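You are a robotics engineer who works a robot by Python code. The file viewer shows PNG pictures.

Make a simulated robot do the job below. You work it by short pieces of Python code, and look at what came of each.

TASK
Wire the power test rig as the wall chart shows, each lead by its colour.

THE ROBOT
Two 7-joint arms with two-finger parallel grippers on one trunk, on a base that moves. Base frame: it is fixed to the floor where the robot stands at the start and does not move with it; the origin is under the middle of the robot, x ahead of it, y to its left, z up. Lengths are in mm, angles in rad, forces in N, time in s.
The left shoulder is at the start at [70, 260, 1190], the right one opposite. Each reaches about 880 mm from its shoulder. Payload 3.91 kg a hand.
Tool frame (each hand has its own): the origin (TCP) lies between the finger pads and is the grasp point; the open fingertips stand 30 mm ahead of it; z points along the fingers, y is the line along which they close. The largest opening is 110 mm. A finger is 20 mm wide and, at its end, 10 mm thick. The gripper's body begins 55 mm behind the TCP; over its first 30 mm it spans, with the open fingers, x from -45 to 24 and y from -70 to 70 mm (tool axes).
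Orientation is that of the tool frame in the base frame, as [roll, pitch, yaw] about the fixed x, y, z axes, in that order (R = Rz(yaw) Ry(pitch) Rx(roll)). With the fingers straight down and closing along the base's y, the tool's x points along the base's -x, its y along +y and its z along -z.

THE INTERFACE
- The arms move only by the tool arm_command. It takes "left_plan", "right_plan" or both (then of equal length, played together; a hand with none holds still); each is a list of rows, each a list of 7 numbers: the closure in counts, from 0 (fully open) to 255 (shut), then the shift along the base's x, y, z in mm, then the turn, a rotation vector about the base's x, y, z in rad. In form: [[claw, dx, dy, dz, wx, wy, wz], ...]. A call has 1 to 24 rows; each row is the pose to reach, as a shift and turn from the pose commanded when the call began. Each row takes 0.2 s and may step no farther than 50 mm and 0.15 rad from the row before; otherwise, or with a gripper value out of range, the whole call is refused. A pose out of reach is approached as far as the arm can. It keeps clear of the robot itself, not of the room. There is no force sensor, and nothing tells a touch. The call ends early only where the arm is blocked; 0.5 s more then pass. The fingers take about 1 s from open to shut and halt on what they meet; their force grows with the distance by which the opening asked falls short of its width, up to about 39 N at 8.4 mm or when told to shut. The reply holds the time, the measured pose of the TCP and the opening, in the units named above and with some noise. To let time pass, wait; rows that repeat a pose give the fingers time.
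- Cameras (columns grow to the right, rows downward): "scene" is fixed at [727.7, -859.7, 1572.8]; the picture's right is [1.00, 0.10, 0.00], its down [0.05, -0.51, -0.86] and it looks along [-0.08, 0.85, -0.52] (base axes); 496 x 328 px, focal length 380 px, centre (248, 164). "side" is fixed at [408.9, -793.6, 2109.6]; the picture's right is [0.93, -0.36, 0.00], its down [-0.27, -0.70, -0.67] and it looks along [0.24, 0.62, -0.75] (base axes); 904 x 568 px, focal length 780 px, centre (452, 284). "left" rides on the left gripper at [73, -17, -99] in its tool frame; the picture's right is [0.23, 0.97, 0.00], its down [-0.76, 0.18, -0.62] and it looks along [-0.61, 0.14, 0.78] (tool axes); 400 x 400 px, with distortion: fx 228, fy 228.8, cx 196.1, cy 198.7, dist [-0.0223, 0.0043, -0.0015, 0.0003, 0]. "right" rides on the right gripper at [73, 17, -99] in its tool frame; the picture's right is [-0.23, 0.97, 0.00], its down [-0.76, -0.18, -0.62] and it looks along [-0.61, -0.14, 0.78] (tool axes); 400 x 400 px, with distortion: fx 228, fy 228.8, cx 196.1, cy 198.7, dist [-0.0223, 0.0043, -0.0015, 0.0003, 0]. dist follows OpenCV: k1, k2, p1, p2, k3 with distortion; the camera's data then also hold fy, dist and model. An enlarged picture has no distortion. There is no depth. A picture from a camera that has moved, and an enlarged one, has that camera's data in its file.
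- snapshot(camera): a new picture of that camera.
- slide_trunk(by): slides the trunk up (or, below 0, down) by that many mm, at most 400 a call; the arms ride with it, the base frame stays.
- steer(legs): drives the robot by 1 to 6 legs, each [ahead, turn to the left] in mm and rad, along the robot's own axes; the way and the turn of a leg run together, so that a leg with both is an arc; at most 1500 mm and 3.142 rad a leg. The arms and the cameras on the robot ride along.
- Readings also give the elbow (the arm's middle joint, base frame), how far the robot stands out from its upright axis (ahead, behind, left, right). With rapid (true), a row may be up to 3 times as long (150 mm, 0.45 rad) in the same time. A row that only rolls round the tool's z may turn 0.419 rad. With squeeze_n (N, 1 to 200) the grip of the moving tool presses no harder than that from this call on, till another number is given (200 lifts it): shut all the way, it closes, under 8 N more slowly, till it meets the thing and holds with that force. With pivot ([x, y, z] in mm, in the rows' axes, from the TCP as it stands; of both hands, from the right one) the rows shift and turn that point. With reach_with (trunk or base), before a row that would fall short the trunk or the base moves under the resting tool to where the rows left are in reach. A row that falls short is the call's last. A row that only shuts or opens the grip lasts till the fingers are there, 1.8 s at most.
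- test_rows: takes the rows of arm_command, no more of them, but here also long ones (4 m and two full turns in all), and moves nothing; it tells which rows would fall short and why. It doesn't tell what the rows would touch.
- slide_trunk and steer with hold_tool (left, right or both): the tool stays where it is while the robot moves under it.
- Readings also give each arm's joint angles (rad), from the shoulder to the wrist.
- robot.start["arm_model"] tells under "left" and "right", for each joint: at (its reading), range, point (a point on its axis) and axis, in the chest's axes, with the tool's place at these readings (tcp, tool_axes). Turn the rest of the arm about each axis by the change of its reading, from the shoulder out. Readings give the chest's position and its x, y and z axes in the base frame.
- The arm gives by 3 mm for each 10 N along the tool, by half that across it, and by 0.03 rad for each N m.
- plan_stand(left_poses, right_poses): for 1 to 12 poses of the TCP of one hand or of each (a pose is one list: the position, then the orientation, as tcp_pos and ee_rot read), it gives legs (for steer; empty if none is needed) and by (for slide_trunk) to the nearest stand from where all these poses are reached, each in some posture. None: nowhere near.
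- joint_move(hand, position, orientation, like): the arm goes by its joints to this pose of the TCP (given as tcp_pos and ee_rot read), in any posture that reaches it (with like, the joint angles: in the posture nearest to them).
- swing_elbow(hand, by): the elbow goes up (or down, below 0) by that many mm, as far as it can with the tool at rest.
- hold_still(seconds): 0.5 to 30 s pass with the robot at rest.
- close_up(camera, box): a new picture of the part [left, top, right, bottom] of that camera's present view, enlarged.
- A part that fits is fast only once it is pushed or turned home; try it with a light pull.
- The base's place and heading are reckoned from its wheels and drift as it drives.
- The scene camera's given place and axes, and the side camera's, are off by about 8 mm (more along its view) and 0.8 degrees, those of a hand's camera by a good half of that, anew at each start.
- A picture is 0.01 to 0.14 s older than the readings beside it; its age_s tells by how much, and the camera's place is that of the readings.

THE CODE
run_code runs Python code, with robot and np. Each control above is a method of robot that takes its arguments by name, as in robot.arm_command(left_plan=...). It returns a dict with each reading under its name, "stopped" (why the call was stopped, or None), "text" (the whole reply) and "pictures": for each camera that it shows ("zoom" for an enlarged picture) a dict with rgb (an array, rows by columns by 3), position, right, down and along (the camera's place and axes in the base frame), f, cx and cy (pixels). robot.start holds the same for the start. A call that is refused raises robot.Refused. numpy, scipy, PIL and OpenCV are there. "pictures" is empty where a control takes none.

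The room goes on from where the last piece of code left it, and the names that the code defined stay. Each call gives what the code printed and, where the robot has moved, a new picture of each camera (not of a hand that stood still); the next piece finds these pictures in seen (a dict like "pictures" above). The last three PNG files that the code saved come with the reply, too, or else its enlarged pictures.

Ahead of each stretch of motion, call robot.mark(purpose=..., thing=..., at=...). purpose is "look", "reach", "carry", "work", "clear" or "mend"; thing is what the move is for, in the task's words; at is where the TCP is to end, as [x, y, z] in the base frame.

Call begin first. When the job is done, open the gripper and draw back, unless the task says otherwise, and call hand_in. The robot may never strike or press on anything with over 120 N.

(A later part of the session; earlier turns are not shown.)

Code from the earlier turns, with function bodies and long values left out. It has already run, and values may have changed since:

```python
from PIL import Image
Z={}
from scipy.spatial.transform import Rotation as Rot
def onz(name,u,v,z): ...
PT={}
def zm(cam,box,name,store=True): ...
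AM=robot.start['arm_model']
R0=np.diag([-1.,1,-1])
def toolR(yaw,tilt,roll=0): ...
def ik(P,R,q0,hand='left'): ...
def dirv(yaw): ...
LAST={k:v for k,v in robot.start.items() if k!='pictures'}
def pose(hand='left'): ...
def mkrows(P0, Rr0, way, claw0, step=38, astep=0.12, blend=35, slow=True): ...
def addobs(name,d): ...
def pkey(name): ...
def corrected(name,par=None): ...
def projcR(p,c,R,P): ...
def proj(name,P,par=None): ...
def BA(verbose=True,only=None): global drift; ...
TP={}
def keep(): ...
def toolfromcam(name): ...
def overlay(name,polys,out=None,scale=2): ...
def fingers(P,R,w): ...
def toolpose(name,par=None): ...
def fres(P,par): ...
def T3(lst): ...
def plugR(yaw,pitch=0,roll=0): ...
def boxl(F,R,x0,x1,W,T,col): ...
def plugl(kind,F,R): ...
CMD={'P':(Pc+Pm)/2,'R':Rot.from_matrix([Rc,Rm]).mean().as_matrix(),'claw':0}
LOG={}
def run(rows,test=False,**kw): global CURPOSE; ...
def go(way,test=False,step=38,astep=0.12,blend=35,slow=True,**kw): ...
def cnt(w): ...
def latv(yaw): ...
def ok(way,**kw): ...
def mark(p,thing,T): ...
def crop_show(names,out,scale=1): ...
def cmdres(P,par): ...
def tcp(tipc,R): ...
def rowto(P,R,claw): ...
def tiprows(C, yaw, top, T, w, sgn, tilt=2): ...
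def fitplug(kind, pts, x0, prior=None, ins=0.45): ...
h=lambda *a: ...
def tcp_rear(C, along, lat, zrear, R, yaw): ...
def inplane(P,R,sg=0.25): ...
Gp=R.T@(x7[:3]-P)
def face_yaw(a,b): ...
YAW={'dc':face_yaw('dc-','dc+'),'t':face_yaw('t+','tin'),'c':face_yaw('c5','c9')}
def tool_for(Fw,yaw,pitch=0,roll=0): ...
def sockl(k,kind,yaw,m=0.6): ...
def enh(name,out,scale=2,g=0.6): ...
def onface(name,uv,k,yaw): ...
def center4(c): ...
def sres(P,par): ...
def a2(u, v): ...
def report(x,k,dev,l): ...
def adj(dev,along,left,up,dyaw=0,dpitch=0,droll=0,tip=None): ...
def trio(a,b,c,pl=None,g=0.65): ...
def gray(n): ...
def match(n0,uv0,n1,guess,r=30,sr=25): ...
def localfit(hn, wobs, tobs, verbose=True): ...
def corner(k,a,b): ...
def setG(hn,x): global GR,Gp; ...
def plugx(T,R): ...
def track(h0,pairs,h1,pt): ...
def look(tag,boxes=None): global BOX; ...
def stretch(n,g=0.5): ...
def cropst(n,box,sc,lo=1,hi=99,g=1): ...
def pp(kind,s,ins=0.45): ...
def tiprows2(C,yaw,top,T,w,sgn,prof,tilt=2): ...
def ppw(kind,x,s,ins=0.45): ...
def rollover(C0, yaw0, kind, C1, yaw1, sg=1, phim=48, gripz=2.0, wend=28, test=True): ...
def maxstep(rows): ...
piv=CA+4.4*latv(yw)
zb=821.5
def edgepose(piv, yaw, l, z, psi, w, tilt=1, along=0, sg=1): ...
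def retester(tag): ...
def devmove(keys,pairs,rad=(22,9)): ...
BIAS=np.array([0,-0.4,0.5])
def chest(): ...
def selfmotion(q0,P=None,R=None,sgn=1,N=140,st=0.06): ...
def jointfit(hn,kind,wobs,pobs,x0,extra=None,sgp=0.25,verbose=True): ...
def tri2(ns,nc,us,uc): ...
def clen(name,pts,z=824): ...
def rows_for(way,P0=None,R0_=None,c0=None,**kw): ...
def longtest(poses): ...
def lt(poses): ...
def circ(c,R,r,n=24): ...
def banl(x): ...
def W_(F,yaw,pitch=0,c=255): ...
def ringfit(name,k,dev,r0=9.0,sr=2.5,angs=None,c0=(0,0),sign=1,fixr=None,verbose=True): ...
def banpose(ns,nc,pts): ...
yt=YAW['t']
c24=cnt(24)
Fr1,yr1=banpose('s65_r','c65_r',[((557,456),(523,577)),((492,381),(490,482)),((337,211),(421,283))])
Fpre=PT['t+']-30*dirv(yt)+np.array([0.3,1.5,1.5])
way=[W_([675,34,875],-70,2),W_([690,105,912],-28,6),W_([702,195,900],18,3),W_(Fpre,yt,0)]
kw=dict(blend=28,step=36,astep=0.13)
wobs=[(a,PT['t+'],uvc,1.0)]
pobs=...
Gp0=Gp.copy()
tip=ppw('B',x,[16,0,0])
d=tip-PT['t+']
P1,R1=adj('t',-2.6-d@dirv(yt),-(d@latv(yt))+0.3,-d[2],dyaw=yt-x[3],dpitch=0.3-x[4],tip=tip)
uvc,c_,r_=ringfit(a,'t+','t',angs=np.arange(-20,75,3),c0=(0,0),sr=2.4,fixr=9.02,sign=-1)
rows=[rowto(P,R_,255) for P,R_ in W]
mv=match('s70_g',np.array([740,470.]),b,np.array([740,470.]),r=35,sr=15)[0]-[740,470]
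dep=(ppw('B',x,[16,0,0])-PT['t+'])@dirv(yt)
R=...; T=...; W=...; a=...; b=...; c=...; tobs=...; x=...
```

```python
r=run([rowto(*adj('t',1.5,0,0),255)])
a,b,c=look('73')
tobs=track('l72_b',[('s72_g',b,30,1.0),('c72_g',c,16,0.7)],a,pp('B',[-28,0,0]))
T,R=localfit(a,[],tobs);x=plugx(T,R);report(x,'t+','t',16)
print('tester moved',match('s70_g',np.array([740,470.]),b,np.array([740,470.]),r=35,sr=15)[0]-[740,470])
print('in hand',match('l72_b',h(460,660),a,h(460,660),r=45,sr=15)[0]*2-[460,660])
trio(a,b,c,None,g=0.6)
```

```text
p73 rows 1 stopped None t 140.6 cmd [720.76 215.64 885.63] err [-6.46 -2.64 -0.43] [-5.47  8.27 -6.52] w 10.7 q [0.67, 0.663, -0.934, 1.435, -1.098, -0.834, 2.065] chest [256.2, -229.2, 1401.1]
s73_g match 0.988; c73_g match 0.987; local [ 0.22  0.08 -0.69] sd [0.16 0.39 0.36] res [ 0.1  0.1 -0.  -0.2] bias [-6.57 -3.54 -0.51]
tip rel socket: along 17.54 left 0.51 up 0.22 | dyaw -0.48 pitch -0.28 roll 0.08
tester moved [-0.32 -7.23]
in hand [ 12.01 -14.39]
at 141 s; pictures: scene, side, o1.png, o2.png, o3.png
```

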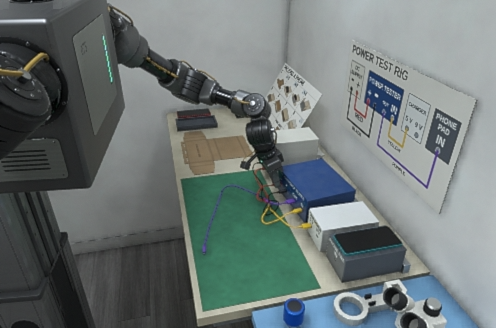

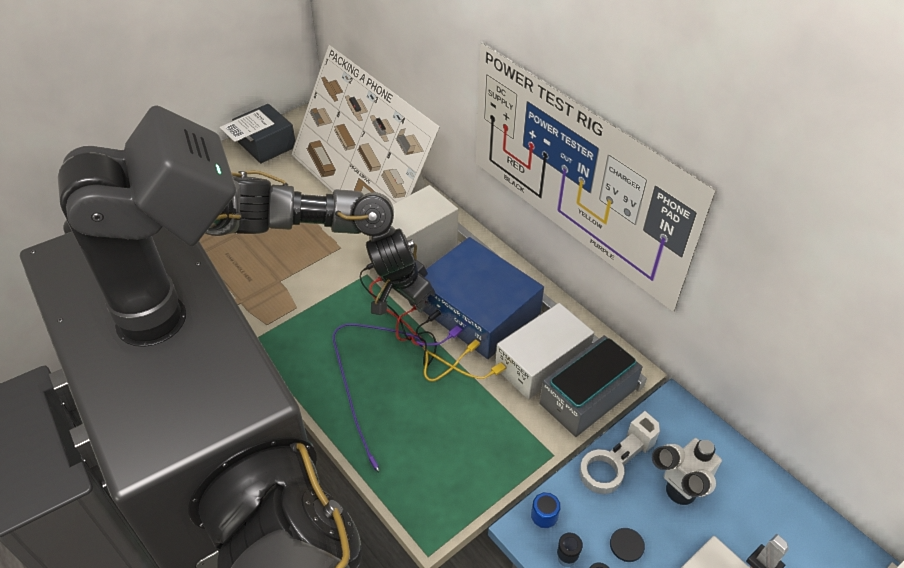

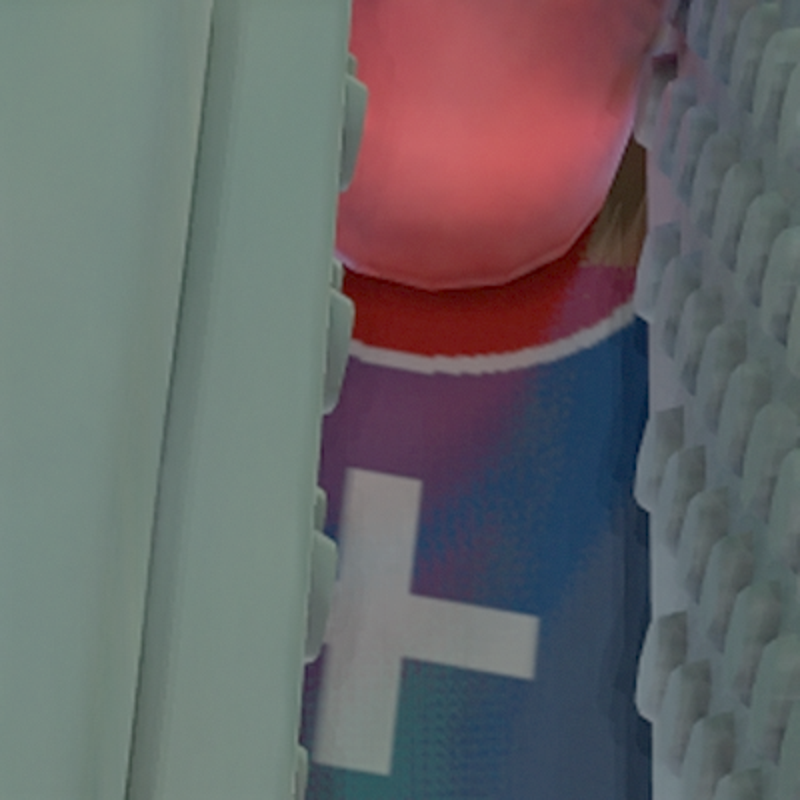

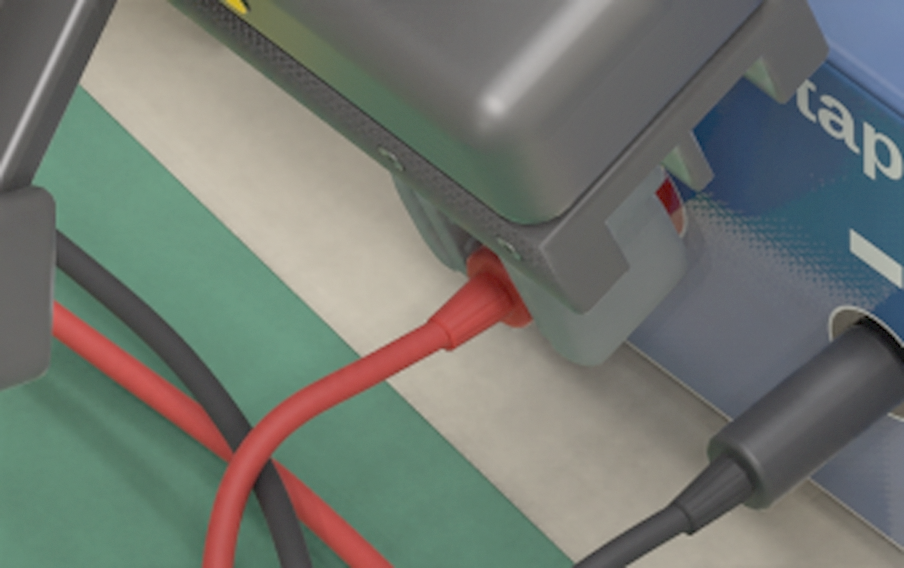

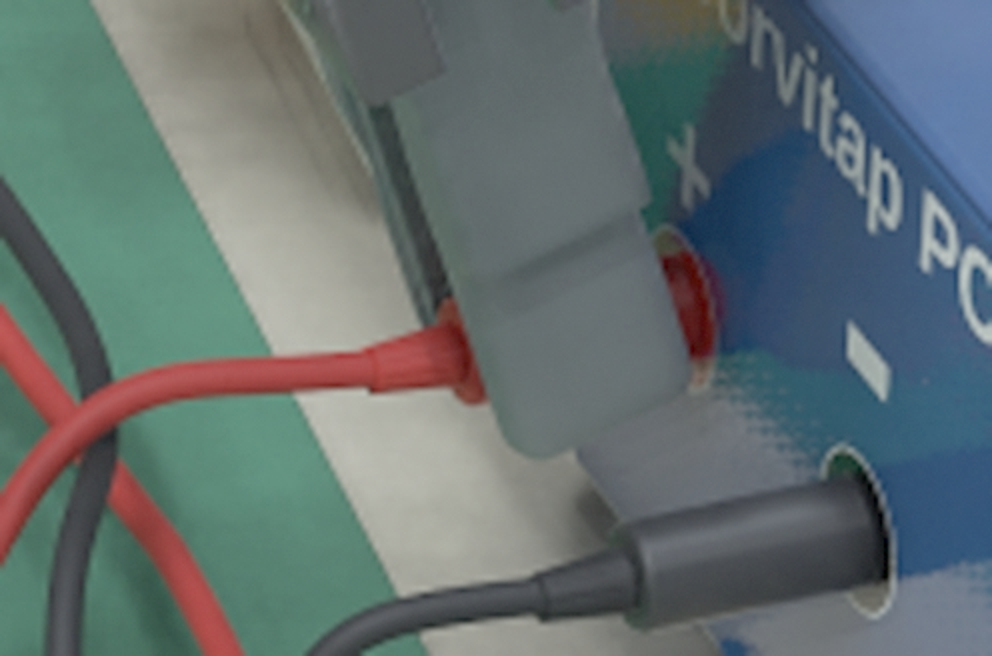

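```python
W=[adj('t',-4.9,0,0),adj('t',-9.8,0,0)]
mark('work','red lead, light pull on the second plug',W[-1][0])
r=run([rowto(P,R_,255) for P,R_ in W])
a,b,c=look('74')
tobs=track('l73_b',[('s73_g',b,30,1.0),('c73_g',c,16,0.7)],a,pp('B',[-28,0,0]))
T,R=localfit(a,[],tobs);x=plugx(T,R);report(x,'t+','t',16)
print('in hand',match('l73_b',h(460,360),a,h(460,360),r=25,sr=15)[0]*2-[460,360])
zm('side',[345,442,409,482],'s74_p',False);zm('scene',[190,236,220,260],'c74_p',False)
zm('side',[530,375,600,440],'s74_P',False);zm('scene',[322,240,358,286],'c74_P',False)
enh(a,'o1',2,0.6);enh('s74_p','o2',1,0.6);enh('c74_p','o3',2,0.6)
```

```text
p74 rows 2 stopped None t 141.4 cmd [711.98 211.28 885.63] err [ 2.22  1.72 -0.93] [ 0.24 -5.64 -2.84] w 10.7 q [0.656, 0.672, -0.934, 1.461, -1.079, -0.852, 2.07] chest [259.7, -226.4, 1401.1]
s74_g match 0.980; c74_g match 0.976; local [ 0.16 -0.39  0.08] sd [0.16 0.39 0.36] res [-0.1 -0.   0.1  0. ] bias [ 2.07  0.79 -0.91]
tip rel socket: along 17.84 left 0.75 up 0.48 | dyaw -0.13 pitch 0.66 roll 0.01
in hand [0.66 6.95]
at 141 s; pictures: scene, side, o1.png, o2.png, o3.png
```

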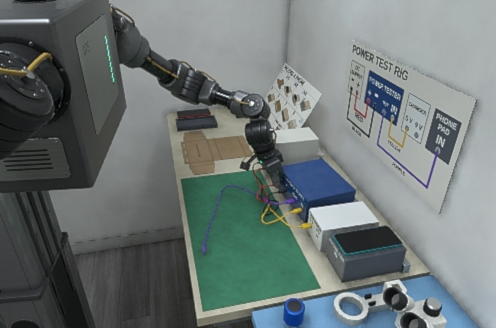

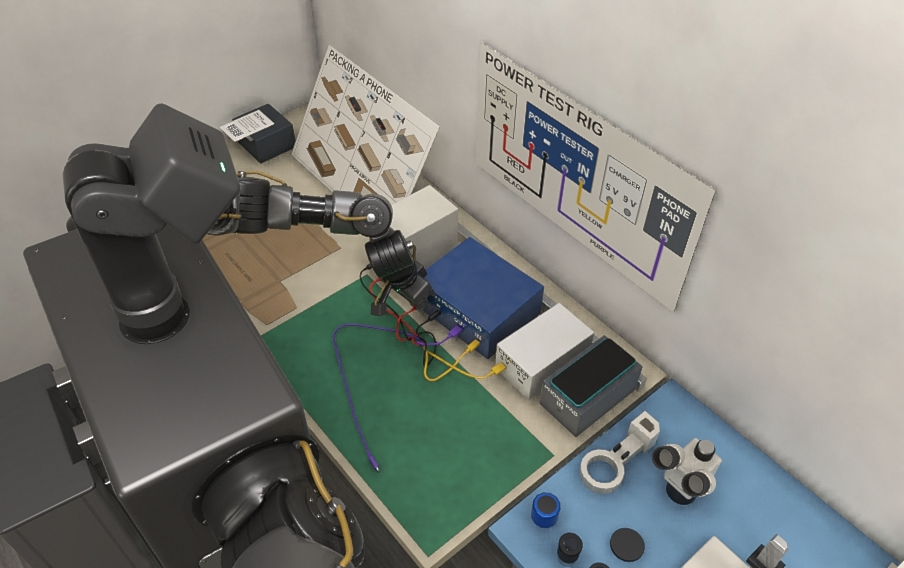

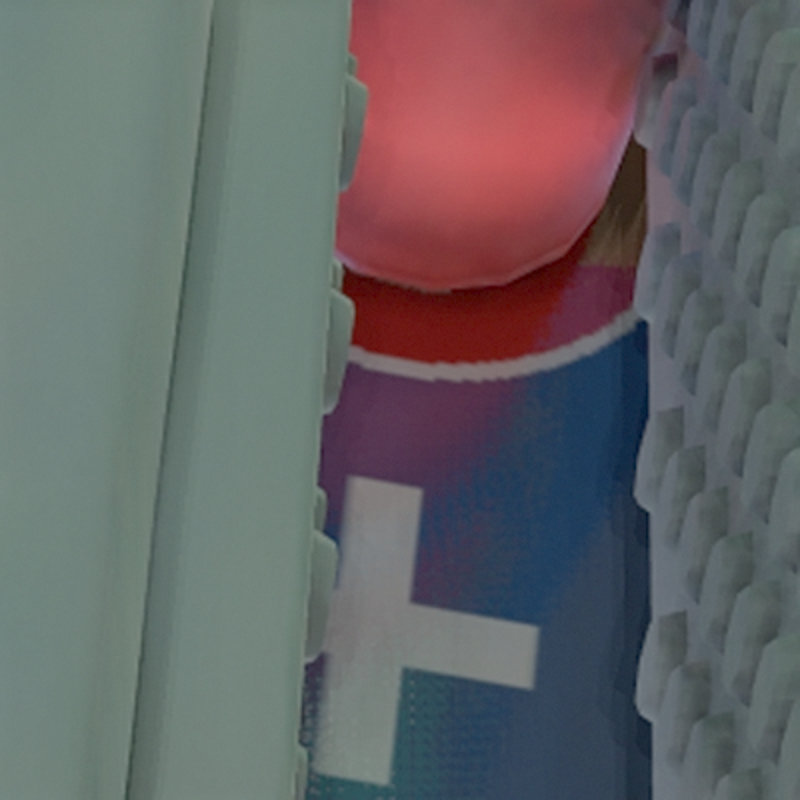

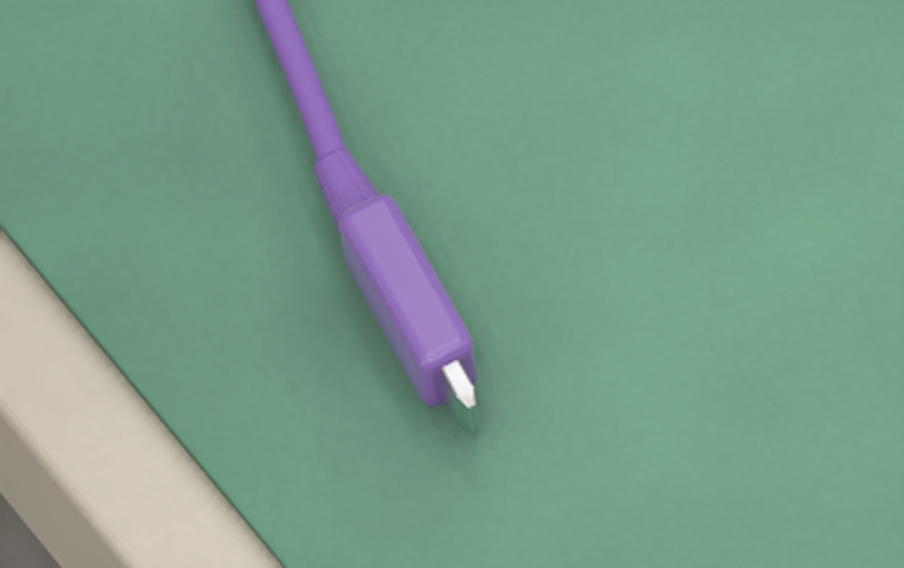

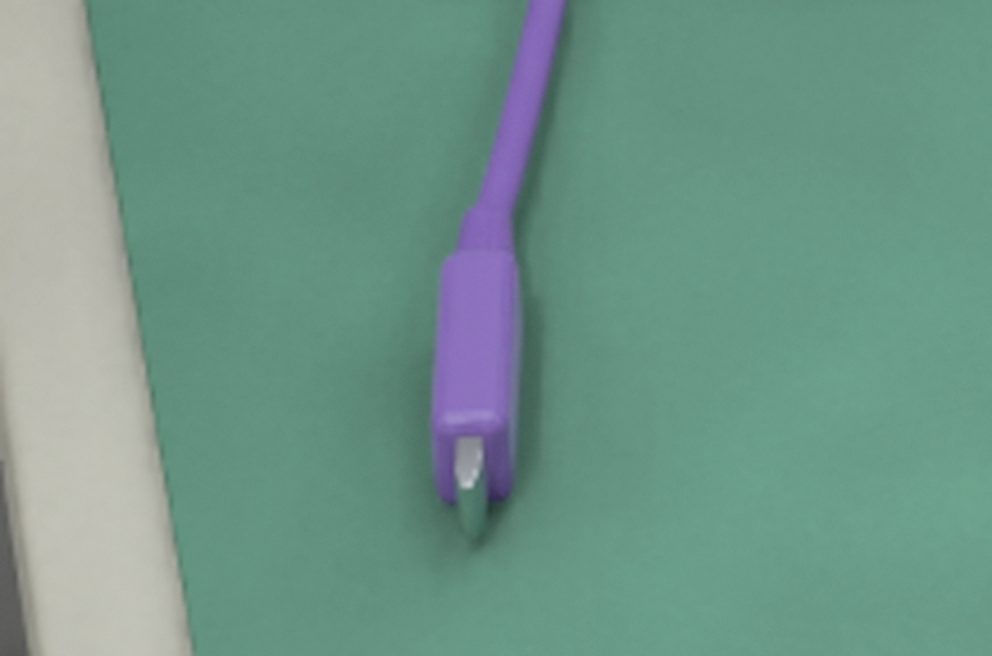

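```python
zm('side',[330,300,500,480],'s74_k',False)
enh('s74_P','o1',1,0.6);enh('c74_P','o2',2,0.6);enh('s74_k','o3',1,0.6)
print([k for k in Z if k.startswith('l') and np.all((proj(k,PT['pin'])>5)&(proj(k,PT['pin'])<395))])
```

```text
[]
at 141 s; pictures: o1.png, o2.png, o3.png
```

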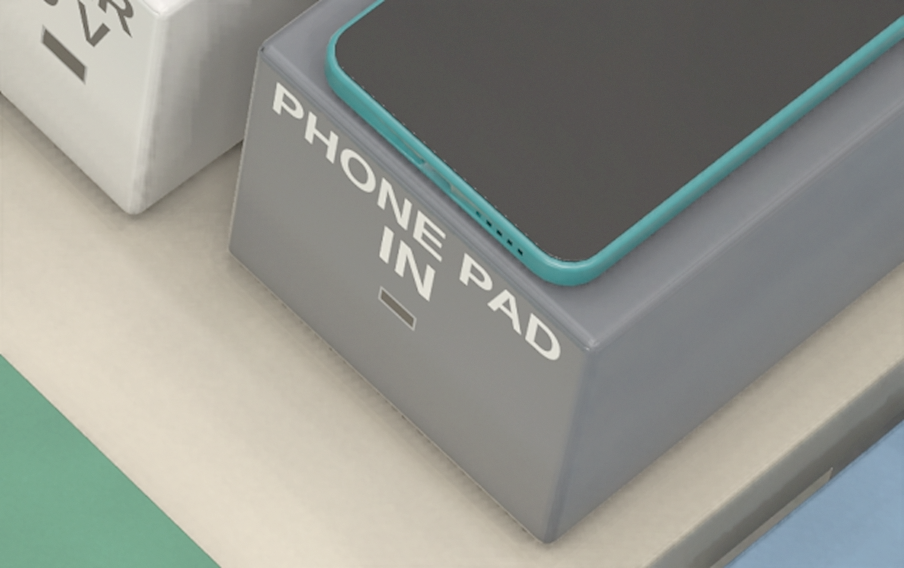

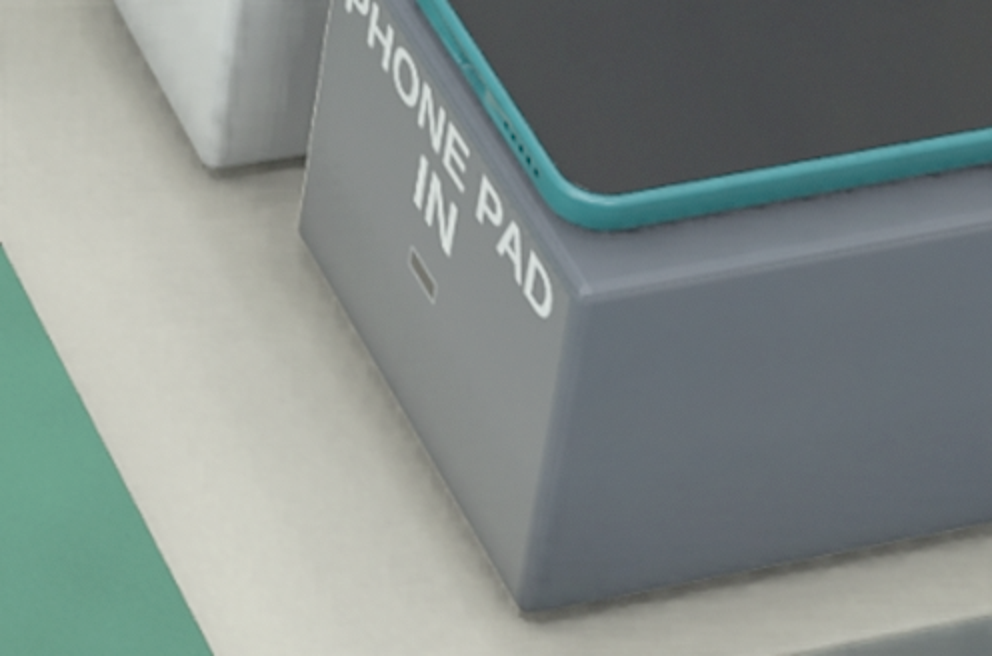

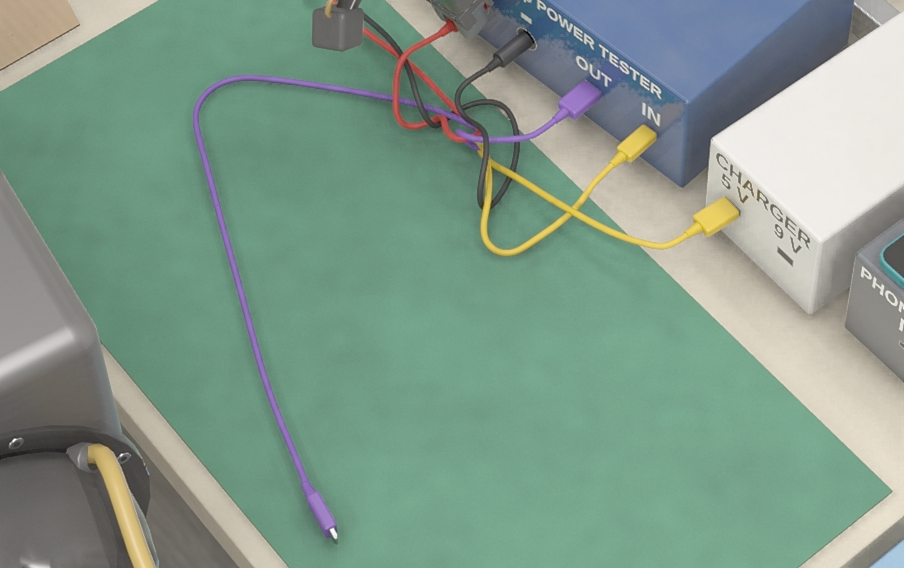

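```python
print('piv',piv if 'piv' in globals() else None,'zb',zb)
for i in range(24,34):
    k='p%d'%i;P,R_=LOG[k];e=Rot.from_matrix(R_@R0.T).as_euler('ZXY',degrees=True);w=TP[k][2]
    E=P+BIAS+30*R_[:,2]+w/2*R_[:,1]
    print(k,P.round(1),e.round(1),'w',w,'left edge',E.round(1))
# purple C plug on edge: roll=+90 -> plug's +y is up
pts=[('s74_p',[0,4.15,0],np.array([450,364]),2),('s74_p',[7.1,3.2,0],np.array([470,406]),2),('s74_p',[-35,0,0],np.array([331,160]),3),('s74_p',(0,1,1),np.array([422,363]),3),('s74_p',(0,1,-1),np.array([471,341]),3),('s74_p',(-1,1,1),np.array([342,212]),3),('s74_p',(-1,1,-1),np.array([389,196]),3),('s74_p',(0,-1,1),np.array([428,404]),3),
('c74_p',[0,4.15,0],h(469,437),1.5),('c74_p',[7.1,3.2,0],h(467,484),1.5),('c74_p',[7.1,-3.2,0],h(474,541),1.5),('c74_p',[-35,0,0],h(491,216),2),('c74_p',(0,1,1),h(436,419),2),('c74_p',(0,1,-1),h(506,419),2),('c74_p',(-1,1,1),h(446,256),2),('c74_p',(-1,1,-1),h(513,254),2),('c74_p',(0,-1,1),h(442,498),2),('c74_p',(0,-1,-1),h(509,498),2)]
xC=fitplug('C',pts,np.array([535,-100,828,-87,0,90.]))
overlay('s74_p',plugl('C',xC[:3],plugR(*xC[3:])),'o1',1);overlay('c74_p',plugl('C',xC[:3],plugR(*xC[3:])),'o2',2)
zm('side',[545,395,575,425],'s74_Q',False);zm('scene',[328,255,348,275],'c74_Q',False)
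im=Image.new('RGB',(1500,660));im.paste(Image.fromarray(np.array(Z['s74_Q']['rgb']).astype(np.uint8)).crop((200,0,700,568)),(0,0));im.paste(Image.fromarray(np.array(Z['c74_Q']['rgb']).astype(np.uint8)).resize((992,656),Image.BICUBIC),(500,0));im.save('o3.png')
```

```text
piv [583.61 -79.8  829.74] zb 821.5
p24 [571.8 -71.7 866.7] [-106.    0.   -8.] w 26.9 left edge [583.6 -79.8 837.5]
p25 [551.7 -66.8 851.5] [-112.   48.   -0.] w 6.8 left edge [574.5 -76.4 834.5]
p26 [570.9 -70.1 867.2] [-112.   -0.   -8.] w 28.2 left edge [582.4 -79.6 838. ]
p27 [565.3 -70.6 872. ] [-112.    0.   -3.] w 28.2 left edge [577.8 -77.7 842.5]
p28 [582.7 -77.9 858. ] [-111.5    0.    -2. ] w 28.2 left edge [595.5 -84.5 828.5]
p29 [589.7 -80.7 864. ] [-111.5    0.    -2. ] w 28.2 left edge [602.4 -87.2 834.5]
p30 [579.5 -77.3 853.6] [-111.5   18.    -1. ] w 16.6 left edge [595.3 -84.4 828.1]
p31 [585.  -79.7 856.2] [-107.3   18.    -1. ] w 17.0 left edge [601.4 -85.7 830.8]
p32 [594.7 -81.5 851.7] [-106.6    0.    -2. ] w 14.6 left edge [601.4 -85.  822.2]
p33 [749.  113.4 884.2] [25.9 -1.7 -5.2] w 14.6 left edge [748.7 119.9 854.6]
C [535.23 -99.9  827.57 -81.11  -0.78  89.3 ] sd [0.1  0.27 0.35 0.35 0.55 1.19] res [-1.4 -1.3  0.8  1.7  0.4  0.8  0.5  0.2 -1.4  0.7  0.3  0.9 -1.  -0.5 -0.   0.5  1.  -1.6  0.7  2.  -0.7 -1.6 -0.3  0.9  1.3  0.2 -1.  -0.2  1.7
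 -1.1 -0.1 -1.   1.1  0.4 -0.6  0. ]
at 141 s; pictures: o1.png, o2.png, o3.png
```

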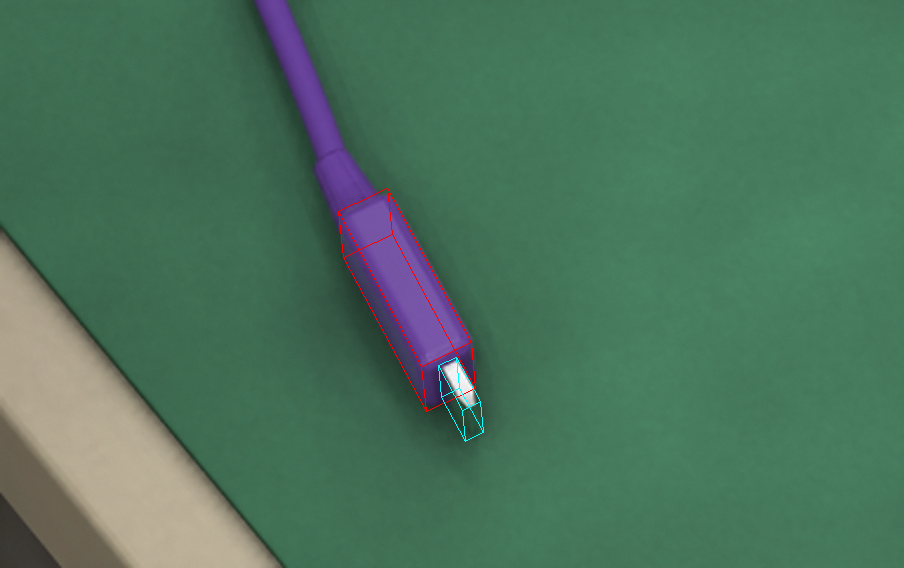

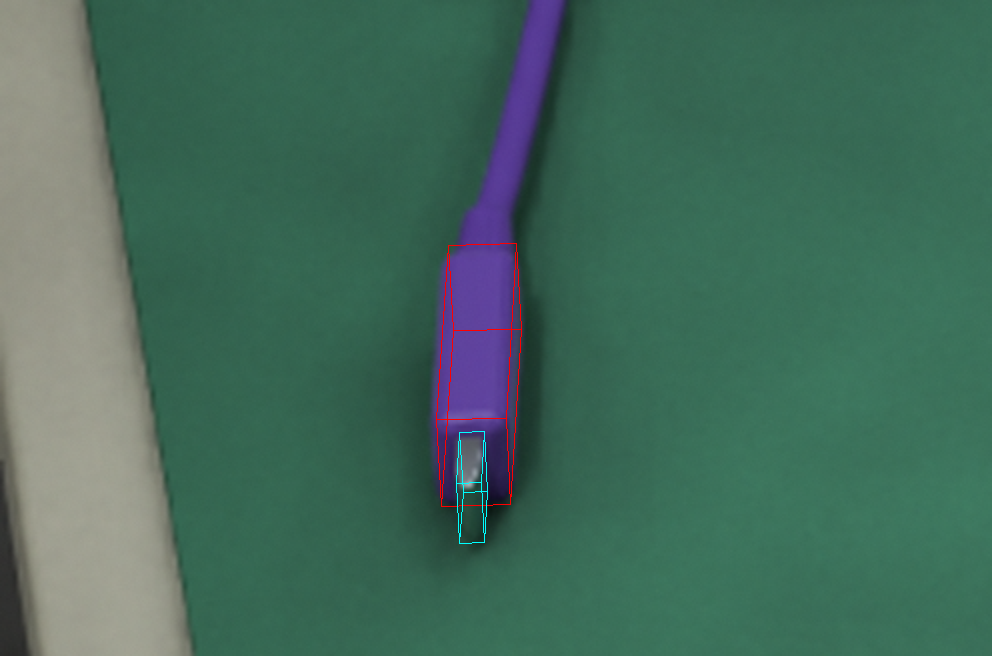

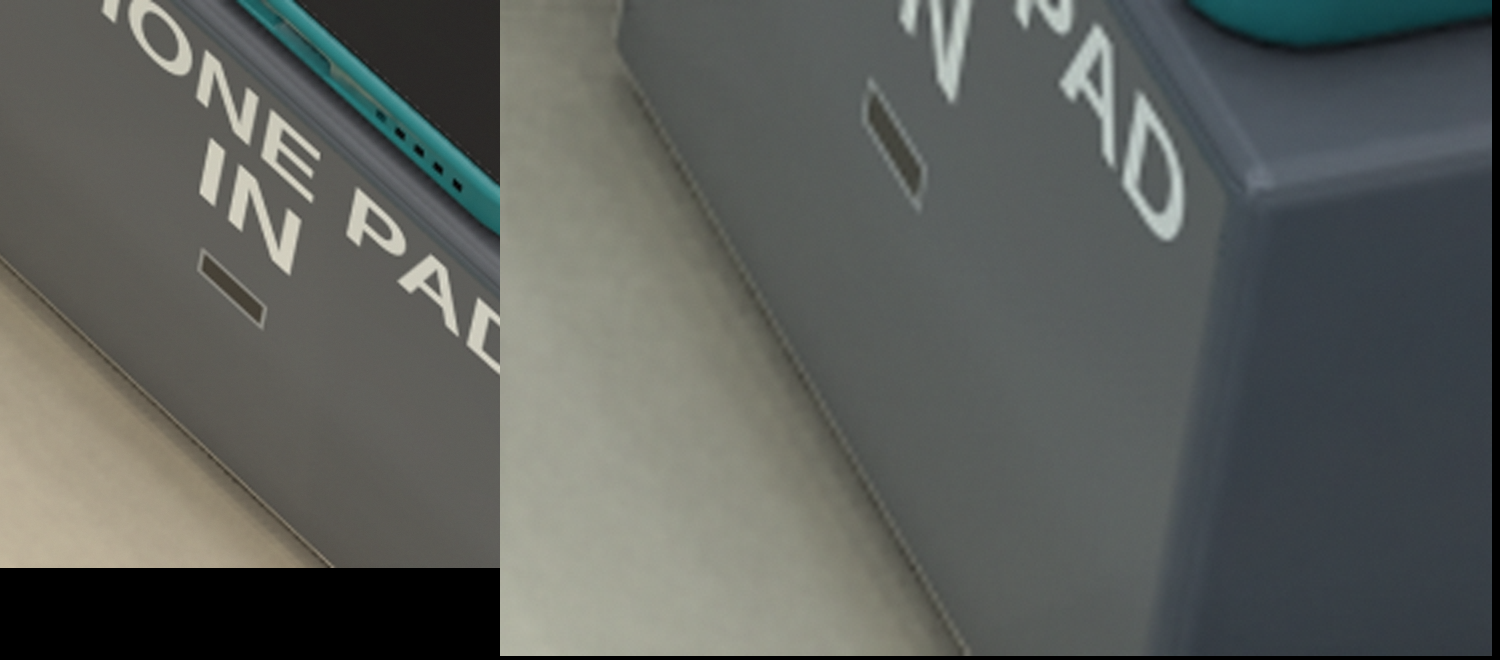

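```python
P,e=tri2('s74_Q','c74_Q',center4([(403,248),(467,308),(464,330),(398,269)]),center4([(371,78),(426,173),(420,211),(362,114)]));print('pin',P,e)
print('on z 858.2',onz('s74_Q',*center4([(403,248),(467,308),(464,330),(398,269)]),858.2),onz('c74_Q',*(center4([(371,78),(426,173),(420,211),(362,114)])/2),858.2))
def yawl(n,a_,b_,z): 
    d=onz(n,*a_,z)-onz(n,*b_,z);return np.degrees(np.arctan2(d[1],d[0]))
print(yawl('s74_P',(232,254),(541,539),820)-90,yawl('c74_P',h(302,236),h(521,607),820)-90,yawl('s74_Q',(200,256),(533,568),820)-90,yawl('c74_Q',h(122,65),h(468,654),820)-90,yawl('s74_P',(903,96),(596,345),890),yawl('c74_P',h(990,229),h(590,297),890),yawl('c74_P',h(990,522),h(530,611),820))
PT['pin']=P.copy();PT['pin'][2]=858.2 if abs(P[2]-858.2)<1 else P[2]
```

```text
pin [ 886.36 -117.86  858.82] [0.13 0.13]
on z 858.2 [ 886.46 -117.6   858.2 ] [ 886.61 -117.12  858.2 ]
20.032076409135357 19.963785588925006 19.548419885808812 19.879128996639025 20.407803836426197 18.629422140337567 19.38508191113992
at 141 s; pictures: none, as the robot has not moved
```

```python
PT['pin']=np.array([886.45,-117.5,858.3]);YAW['p']=19.8;yp=19.8
yC=xC[3];zb=xC[2]-6.0
C0=xC[:3]-13*dirv(yC);sg=-1;psi=16;wC=12.9
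pivC=C0+sg*3.5*latv(yC)
def ridge(th): t=np.radians(th);return -7*np.cos(t)+12*np.sin(t),7*np.sin(t)+12*np.cos(t)
def arcpose(th,press=1.1,dz=0):
    l,z=ridge(th);return edgepose(pivC,yC,l-2*np.cos(np.radians(psi)),z-2*np.sin(np.radians(psi))-press+dz,psi,wC,tilt=1,sg=sg)
Pn,Rn=adj('t',2.8,0,0)
Pa,Ra,ca=arcpose(0,0,6);print(Pa,ca)
way=[(Pn+[0,0,40]-18*dirv(yt),toolR(22,18),c24),(np.array([610,70,935.]),toolR(-35,10,-7),cnt(18)),(Pa+[0,0,38],Ra,ca),(Pa,Ra,ca)]
Rg=toolR(yC,2);Pg=tcp(np.r_[(pivC+sg*10*latv(yC))[:2],zb+1],Rg)
for ti in(2,):
    Rd=toolR(yp,ti);Pd=tcp(PT['pin']-(13+7+12)*dirv(yp)-[0,0,2.5],Rd)
    print(lt(way+[arcpose(45),arcpose(90),(Pg,Rg,255),(Pg+[0,0,45],Rg,255),(np.array([700,-130,915.]),toolR(-25,ti+3),255),(Pd-25*dirv(yp)+[0,0,15],Rd,255),(Pd,Rd,255),(Pd+27*dirv(yp),Rd,255)]))
print(np.array(AM['left']['range']))
```

```text
[552.79 -83.07 865.57] 225
left hand would fall short: row 10, 11, 12 (row 10: the arm would meet the robot's body; short by 12.0 mm and 0.07 rad; the last pose is in reach with the trunk moved by -50.0 mm; with reach_with the robot looks for a place from which the rows are in reach)
[[-1.15  2.97]
 [-0.4   2.57]
 [-2.57  2.57]
 [ 0.03  2.51]
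 [-1.47  1.47]
 [-2.01  2.01]
 [-3.    3.  ]]
at 141 s; pictures: scene, side
```

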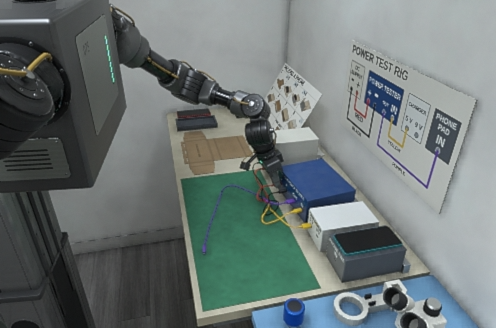

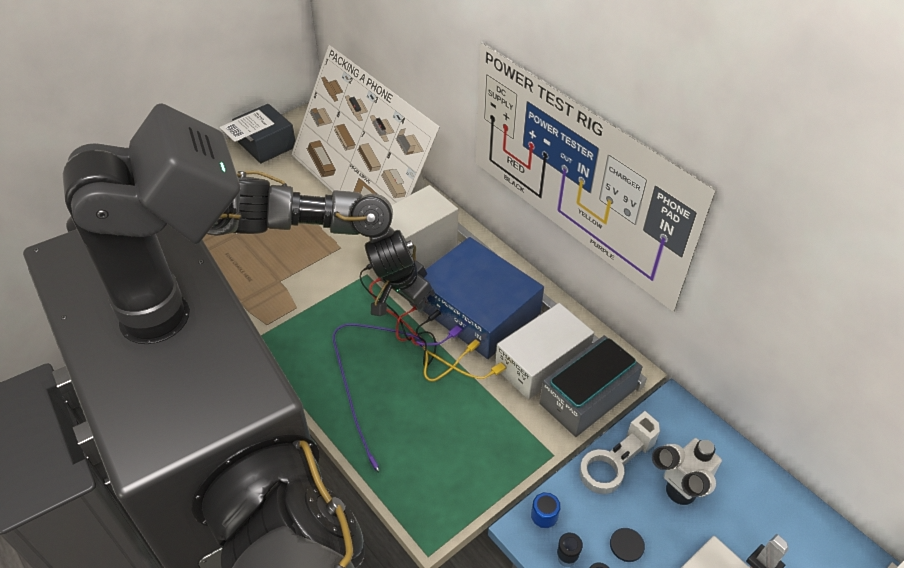

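```python
def lt2(poses):
    rows=[rowto(P,R_,c) for P,R_,c in poses];t=robot.test_rows(left_plan=rows);return t['text'][:330]
for ti in(2,8,12):
  for mid in[(700,-130,915,-25),(700,-130,915,10),(760,-150,900,-40),(680,-60,905,15)]:
    Rg=toolR(yC,ti);Rd=toolR(yp,ti);Pd=tcp(PT['pin']-(13+7+12)*dirv(yp)-[0,0,2.0],Rd)
    print(ti,mid,lt2(way+[arcpose(45),arcpose(90),(Pg,Rg,255),(Pg+[0,0,45],Rg,255),(np.array(mid[:3],float),toolR(mid[3],ti+3),255),(Pd-25*dirv(yp)+[0,0,8],Rd,255),(Pd,Rd,255),(Pd+27*dirv(yp),Rd,255)])[:200])
```

```text
2 (700, -130, 915, -25) left hand would fall short: row 10, 11, 12 (row 10: the arm would meet the robot's body; short by 14.0 mm and 0.087 rad; the last pose is in reach with the trunk moved by -50.0 mm; with reach_with the
2 (700, -130, 915, 10) left hand would fall short: row 10, 11, 12 (row 10: the arm would meet the robot's body; short by 14.0 mm and 0.017 rad; the last pose is in reach with the trunk moved by -50.0 mm; with reach_with the
2 (760, -150, 900, -40) left hand would fall short: row 10, 11, 12 (row 10: joint 2, 3, 7 at its end (1 is at the shoulder); short by 4.0 mm and 0.052 rad; the last pose is in reach with the trunk moved by -50.0 mm; with rea
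2 (680, -60, 905, 15) left hand would fall short: row 10, 11, 12 (row 10: joint 2 at its end (1 is at the shoulder); short by 7.0 mm and 0.0 rad; the last pose is in reach with the trunk moved by -50.0 mm; with reach_with 
8 (700, -130, 915, -25) left hand would fall short: row 12 (row 12: the arm would meet the robot's body; short by 27.0 mm and 0.0 rad; the last pose is in reach with the trunk moved by -150.0 mm; with reach_with the robot lo
8 (700, -130, 915, 10) left hand would fall short: row 11, 12 (row 11: the arm would meet the robot's body; short by 20.0 mm and 0.0 rad; the last pose is in reach with the trunk moved by -150.0 mm; with reach_with the robo
8 (760, -150, 900, -40) left hand would fall short: row 12 (row 12: the arm would meet the robot's body; short by 24.0 mm and 0.0 rad; the last pose is in reach with the trunk moved by -150.0 mm; with reach_with the robot lo
8 (680, -60, 905, 15) left hand would fall short: row 11, 12 (row 11: the arm would meet the robot's body; short by 22.0 mm and 0.0 rad; the last pose is in reach with the trunk moved by -150.0 mm; with reach_with the robo
12 (700, -130, 915, -25) left hand would fall short: row 12 (row 12: the arm would meet the robot's body; short by 18.0 mm and 0.0 rad; another posture of the arm reaches the last pose; with reach_with the robot looks for a p
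12 (700, -130, 915, 10) left hand would fall short: row 11 (row 11: the arm would meet the robot's body; short by 3.0 mm and 0.0 rad; another posture of the arm reaches the last pose; with reach_with the robot looks for a pl
12 (760, -150, 900, -40) left hand would fall short: row 12 (row 12: the arm would meet the robot's body; short by 26.0 mm and 0.0 rad; another posture of the arm reaches the last pose; with reach_with the robot looks for a p
12 (680, -60, 905, 15) left hand would fall short: row 11 (row 11: joint 2 at its end (1 is at the shoulder); short by 6.0 mm and 0.0 rad; another posture of the arm reaches the last pose; with reach_with the robot looks fo
at 141 s; pictures: scene, side
```

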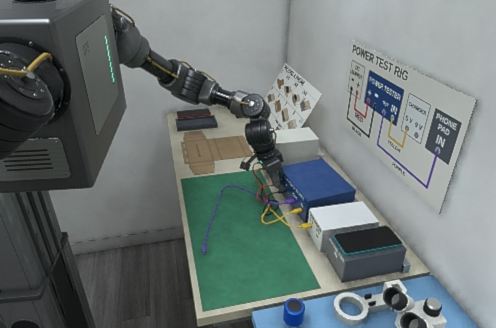

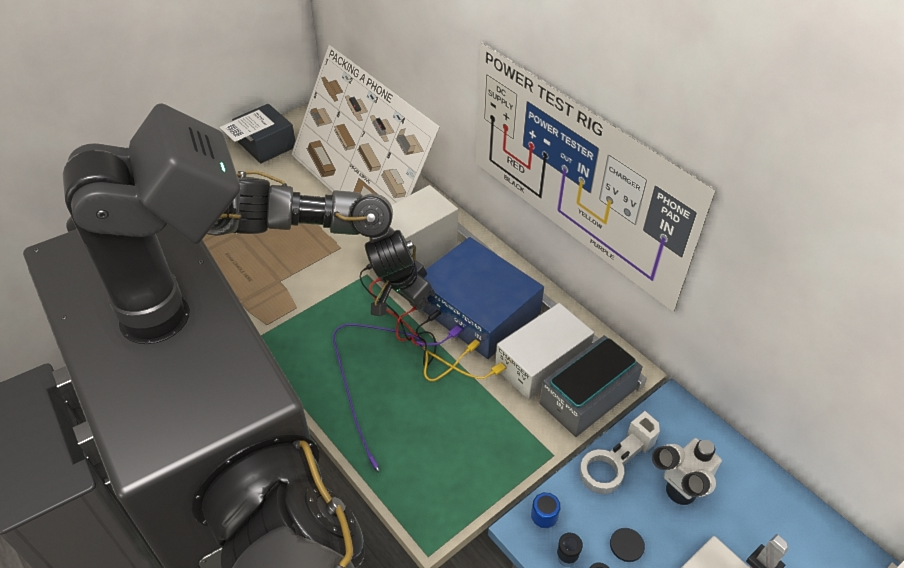

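```python
for D in(60,100,140,180):
  for mid in[(700,-130,915,-25),(690,-90,910,10)]:
    ti=2;Rg=toolR(yC,ti);Rd=toolR(yp,ti);Pd=tcp(PT['pin']-(13+7+12)*dirv(yp)-[0,0,2.0],Rd)
    w2=way[1:]+[arcpose(45),arcpose(90),(Pg,Rg,255),(Pg+[0,0,45],Rg,255),(np.array(mid[:3],float),toolR(mid[3],ti+3),255),(Pd-25*dirv(yp)+[0,0,8],Rd,255),(Pd,Rd,255),(Pd+30*dirv(yp),Rd,255)]
    print(D,mid,lt2(way[:1]+[(P+[0,0,D],R_,c) for P,R_,c in w2])[:230])
print({k:v for k,v in LAST.items() if k!='text'})
```

```text
60 (700, -130, 915, -25) left hand would fall short: row 11, 12 (row 11: joint 2, 3, 7 at its end (1 is at the shoulder); short by 4.0 mm and 0.0 rad; another posture of the arm reaches the last pose; with reach_with the robot looks for a place from which
60 (690, -90, 910, 10) left hand would fall short: row 11, 12 (row 11: joint 2, 3, 7 at its end (1 is at the shoulder); short by 5.0 mm and 0.0 rad; another posture of the arm reaches the last pose; with reach_with the robot looks for a place from which
100 (700, -130, 915, -25) left hand would fall short: row 12 (row 12: joint 2, 3, 7 at its end (1 is at the shoulder); short by 11.0 mm and 0.0 rad; another posture of the arm reaches the last pose; with reach_with the robot looks for a place from which th
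100 (690, -90, 910, 10) left hand would fall short: row 9, 12 (row 9: joint 5, 7 at its end (1 is at the shoulder); short by 13.0 mm and 0.157 rad; another posture of the arm reaches the last pose; with reach_with the robot looks for a place from which t
140 (700, -130, 915, -25) every row is in reach
140 (690, -90, 910, 10) left hand would fall short: row 9, 10 (row 9: joint 5, 7 at its end (1 is at the shoulder); short by 30.0 mm and 0.297 rad; another posture of the arm reaches the last pose; with reach_with the robot looks for a place from which t
180 (700, -130, 915, -25) every row is in reach
180 (690, -90, 910, 10) left hand would fall short: row 9, 10 (row 9: joint 5, 7 at its end (1 is at the shoulder); short by 39.0 mm and 0.401 rad; another posture of the arm reaches the last pose; with reach_with the robot looks for a place from which t
{'stopped': None, 't': 141.4, 'left_tcp_pos': [714.2, 213.0, 884.7], 'left_ee_rot': [-3.14, 0.326, -2.689], 'left_gripper_width': 10.7, 'left_joint angles': [0.656, 0.672, -0.934, 1.461, -1.079, -0.852, 2.07], 'left_elbow': [426.2, 296.9, 1166.3], 'right_tcp_pos': [504.5, -731.6, 1111.3], 'right_ee_rot': [3.14, 0.001, -2.924], 'right_gripper_width': 109.8, 'right_joint angles': [0.665, 2.117, -1.391, 2.428, -0.826, -0.148, 1.866], 'right_elbow': [356.8, -816.5, 1539.6], 'trunk travel left (down, up)': [-910.0, 30.0], 'robot x, y, heading': [258.5, -225.2, 0.219], 'stands out': [567.0, 284.0, 560.0, 665.0], 'chest position': [259.7, -226.4, 1401.1], 'chest axes': [[0.9766, 0.2152, -0.0005], [-0.2152, 0.9766, -0.0003], [0.0005, 0.0004, 1.0]], 'arm_model': {'left': {'at': [2.31919, 0.52377, -2.1677, 1.50063, -1.45997, 0.63984, 2.38778], 'range': [[-1.15192, 2.96706], [-0.40143, 2.56563], [-2.56563, 2.56563], [0.03491, 2.51327], [-1.46608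, 1.46608], [-2.00713, 2.00713], [-3.00197, 3.00197]], 'point': [[69.8, 187.9, 0.1], [69.8, 260.2, 0.1], [141.8, 317.0, 67.0], [331.2, 427.3, 219.0], [518.3, 286.6, 217.0], [552.1, 318.3, 154.8], [552.1, 318.3, 99.8]], 'axis': [[0.0, -1.0, 0.0001], [-0.6806, 0.0001, 0.7327], [-0.6345, -0.5001, -0.5893], [0.357, 0.4866, -0.7973], [-0.5848, -0.5491, -0.597], [-0.6844, 0.7291, -0.0002], [-0.0001, 0.0002, 1.0]], 'slides': [False, False, False, False, False, False, False], 'tcp': [552.1, 318.3, -35.2], 'tool_axes': [[-1.0, 0.0, -0.0001], [0.0, 1.0, -0.0002], [0.0001, -0.0002, -1.0]]}, 'right': {'at': [-0.15813, 2.37382, 0.1885, 1.95058, -1.18246, 0.70791, 2.24205], 'range': [[-1.15192, 2.96706], [-0.40143, 2.56563], [-2.56563, 2.56563], [0.03491, 2.51327], [-1.46608, 1.46608], [-2.00713, 2.00713], [-3.00197, 3.00197]], 'point': [[69.8, -187.7, 0.1], [69.8, -260.1, 0.1], [82.7, -338.9, 80.8], [143.4, -518.7, 268.2], [361.8, -448.3, 221.6], [393.1, -487.8, 162.8], [393.1, -487.8, 107.8]], 'axis': [[0.0, -1.0, 0.0001], [-0.9876, 0.0, 0.1572], [0.1131, -0.6944, 0.7106], [-0.0778, 0.7068, 0.7031], [0.4722, -0.595, 0.6504], [0.7832, 0.6218, 0.0002], [0.0002, 0.0, -1.0]], 'slides': [False, False, False, False, False, False, False], 'tcp': [393.2, -487.8, -27.2], 'tool_axes': [[-1.0, 0.0001, -0.0002], [0.0001, 1.0, 0.0], [0.0002, 0.0, -1.0]]}}, "right joints allow a turn about the tool's z of": [1.047, -4.887], "left joints allow a turn about the tool's z of": [5.76, -4.014]}
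at 141 s; pictures: scene, side
```

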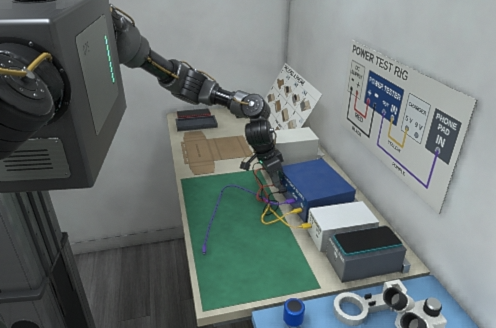

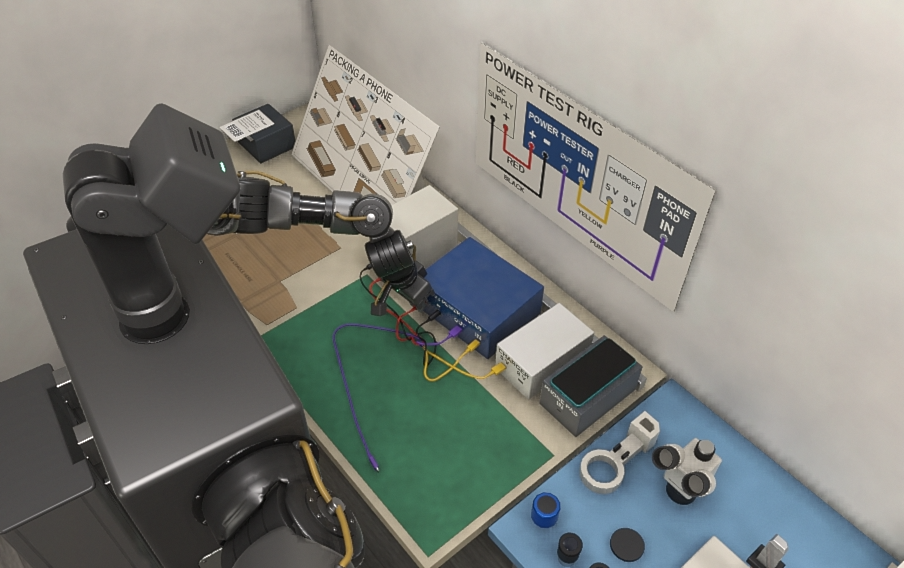

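```python
c_,B_=chest()
Rd=toolR(yp,2);Pd=tcp(PT['pin']-(13-7)*dirv(yp)-[0,0,2.0],Rd)
for D in(0,100,160,220,280):
    q,e,m,el=ik(B_.T@(Pd+[0,0,D]-c_),B_.T@Rd,[1.16,0.22,-1.64,1.31,-1.18,-0.61,2.69]);print(D,q.round(2),'err %.1f margin %.2f'%(e,m),(B_@el+c_-[0,0,D]).round(0))
print('right')
qr=np.array(LAST['right_joint angles'])
for nm,(P,R_) in {'over':(np.array([600,-330,1000.]),toolR(-30,2)),'arc':arcpose(0)[:2],'grip':(Pg,toolR(yC,2)),'mid':(np.array([700,-130,915.]),toolR(-25,3)),'pad':(Pd,Rd)}.items():
    qr,e,m,el=ik(B_.T@(P-c_),B_.T@R_,qr,'right');print(nm,qr.round(2),'err %.1f margin %.2f'%(e,m),(B_@el+c_).round(0))
Pr,Rr=pose('right')
def rrow(P,R_,c): return [float(c)]+[float(v) for v in P-Pr]+[float(v) for v in Rot.from_matrix(R_@Rr.T).as_rotvec()]
t=robot.test_rows(right_plan=[rrow(np.array([600,-330,1000.]),toolR(-30,2),200),rrow(*arcpose(0,0,30)),rrow(*arcpose(0)),rrow(Pg,toolR(yC,2),255),rrow(np.array([700,-130,915.]),toolR(-25,3),255),rrow(Pd,Rd,255)]);print(t['text'])
```

```text
0 [ 0.95 -0.4  -0.3   0.19 -0.   -1.14  0.63] err 11.1 margin 0.00 [ 596.  -46. 1224.]
100 [ 1.46 -0.4  -2.56  0.57 -0.82  0.64  3.  ] err 5.9 margin 0.00 [ 636.  -45. 1238.]
160 [ 1.53 -0.4  -2.33  0.5  -1.1   0.58  2.77] err 0.3 margin 0.00 [ 639.  -49. 1205.]
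220 [ 1.64 -0.36 -2.18  0.58 -1.23  0.52  2.72] err 0.1 margin 0.04 [ 643.  -37. 1187.]
280 [ 1.77 -0.35 -2.18  0.67 -1.26  0.61  2.76] err 0.1 margin 0.06 [ 641.  -32. 1173.]
right
over [ 1.25  0.67 -2.57  2.51  0.06 -1.29  3.  ] err 132.4 margin 0.00 [ 709. -620. 1279.]
arc [ 0.16 -0.29 -0.83  1.32  0.5  -1.86  2.01] err 0.0 margin 0.11 [ 431. -321. 1053.]
grip [ 0.17 -0.15 -1.24  1.48  0.68 -1.74  2.2 ] err 0.0 margin 0.26 [ 437. -368. 1038.]
mid [ 0.33 -0.13 -0.77  1.5   0.34 -1.83  1.09] err 0.0 margin 0.18 [ 507. -367. 1056.]
pad [ 0.87 -0.24 -0.37  0.42 -0.39 -1.25  0.67] err 0.0 margin 0.16 [ 653. -303. 1188.]
right hand would fall short: row 1, 2, 3, 4, 5, 6 (row 1: joint 4 at its end (1 is at the shoulder); short by 387.0 mm and 0.681 rad; another posture of the arm reaches the last pose; with reach_with the robot looks for a place from which the rows are in reach)
at 141 s; pictures: scene, side
```

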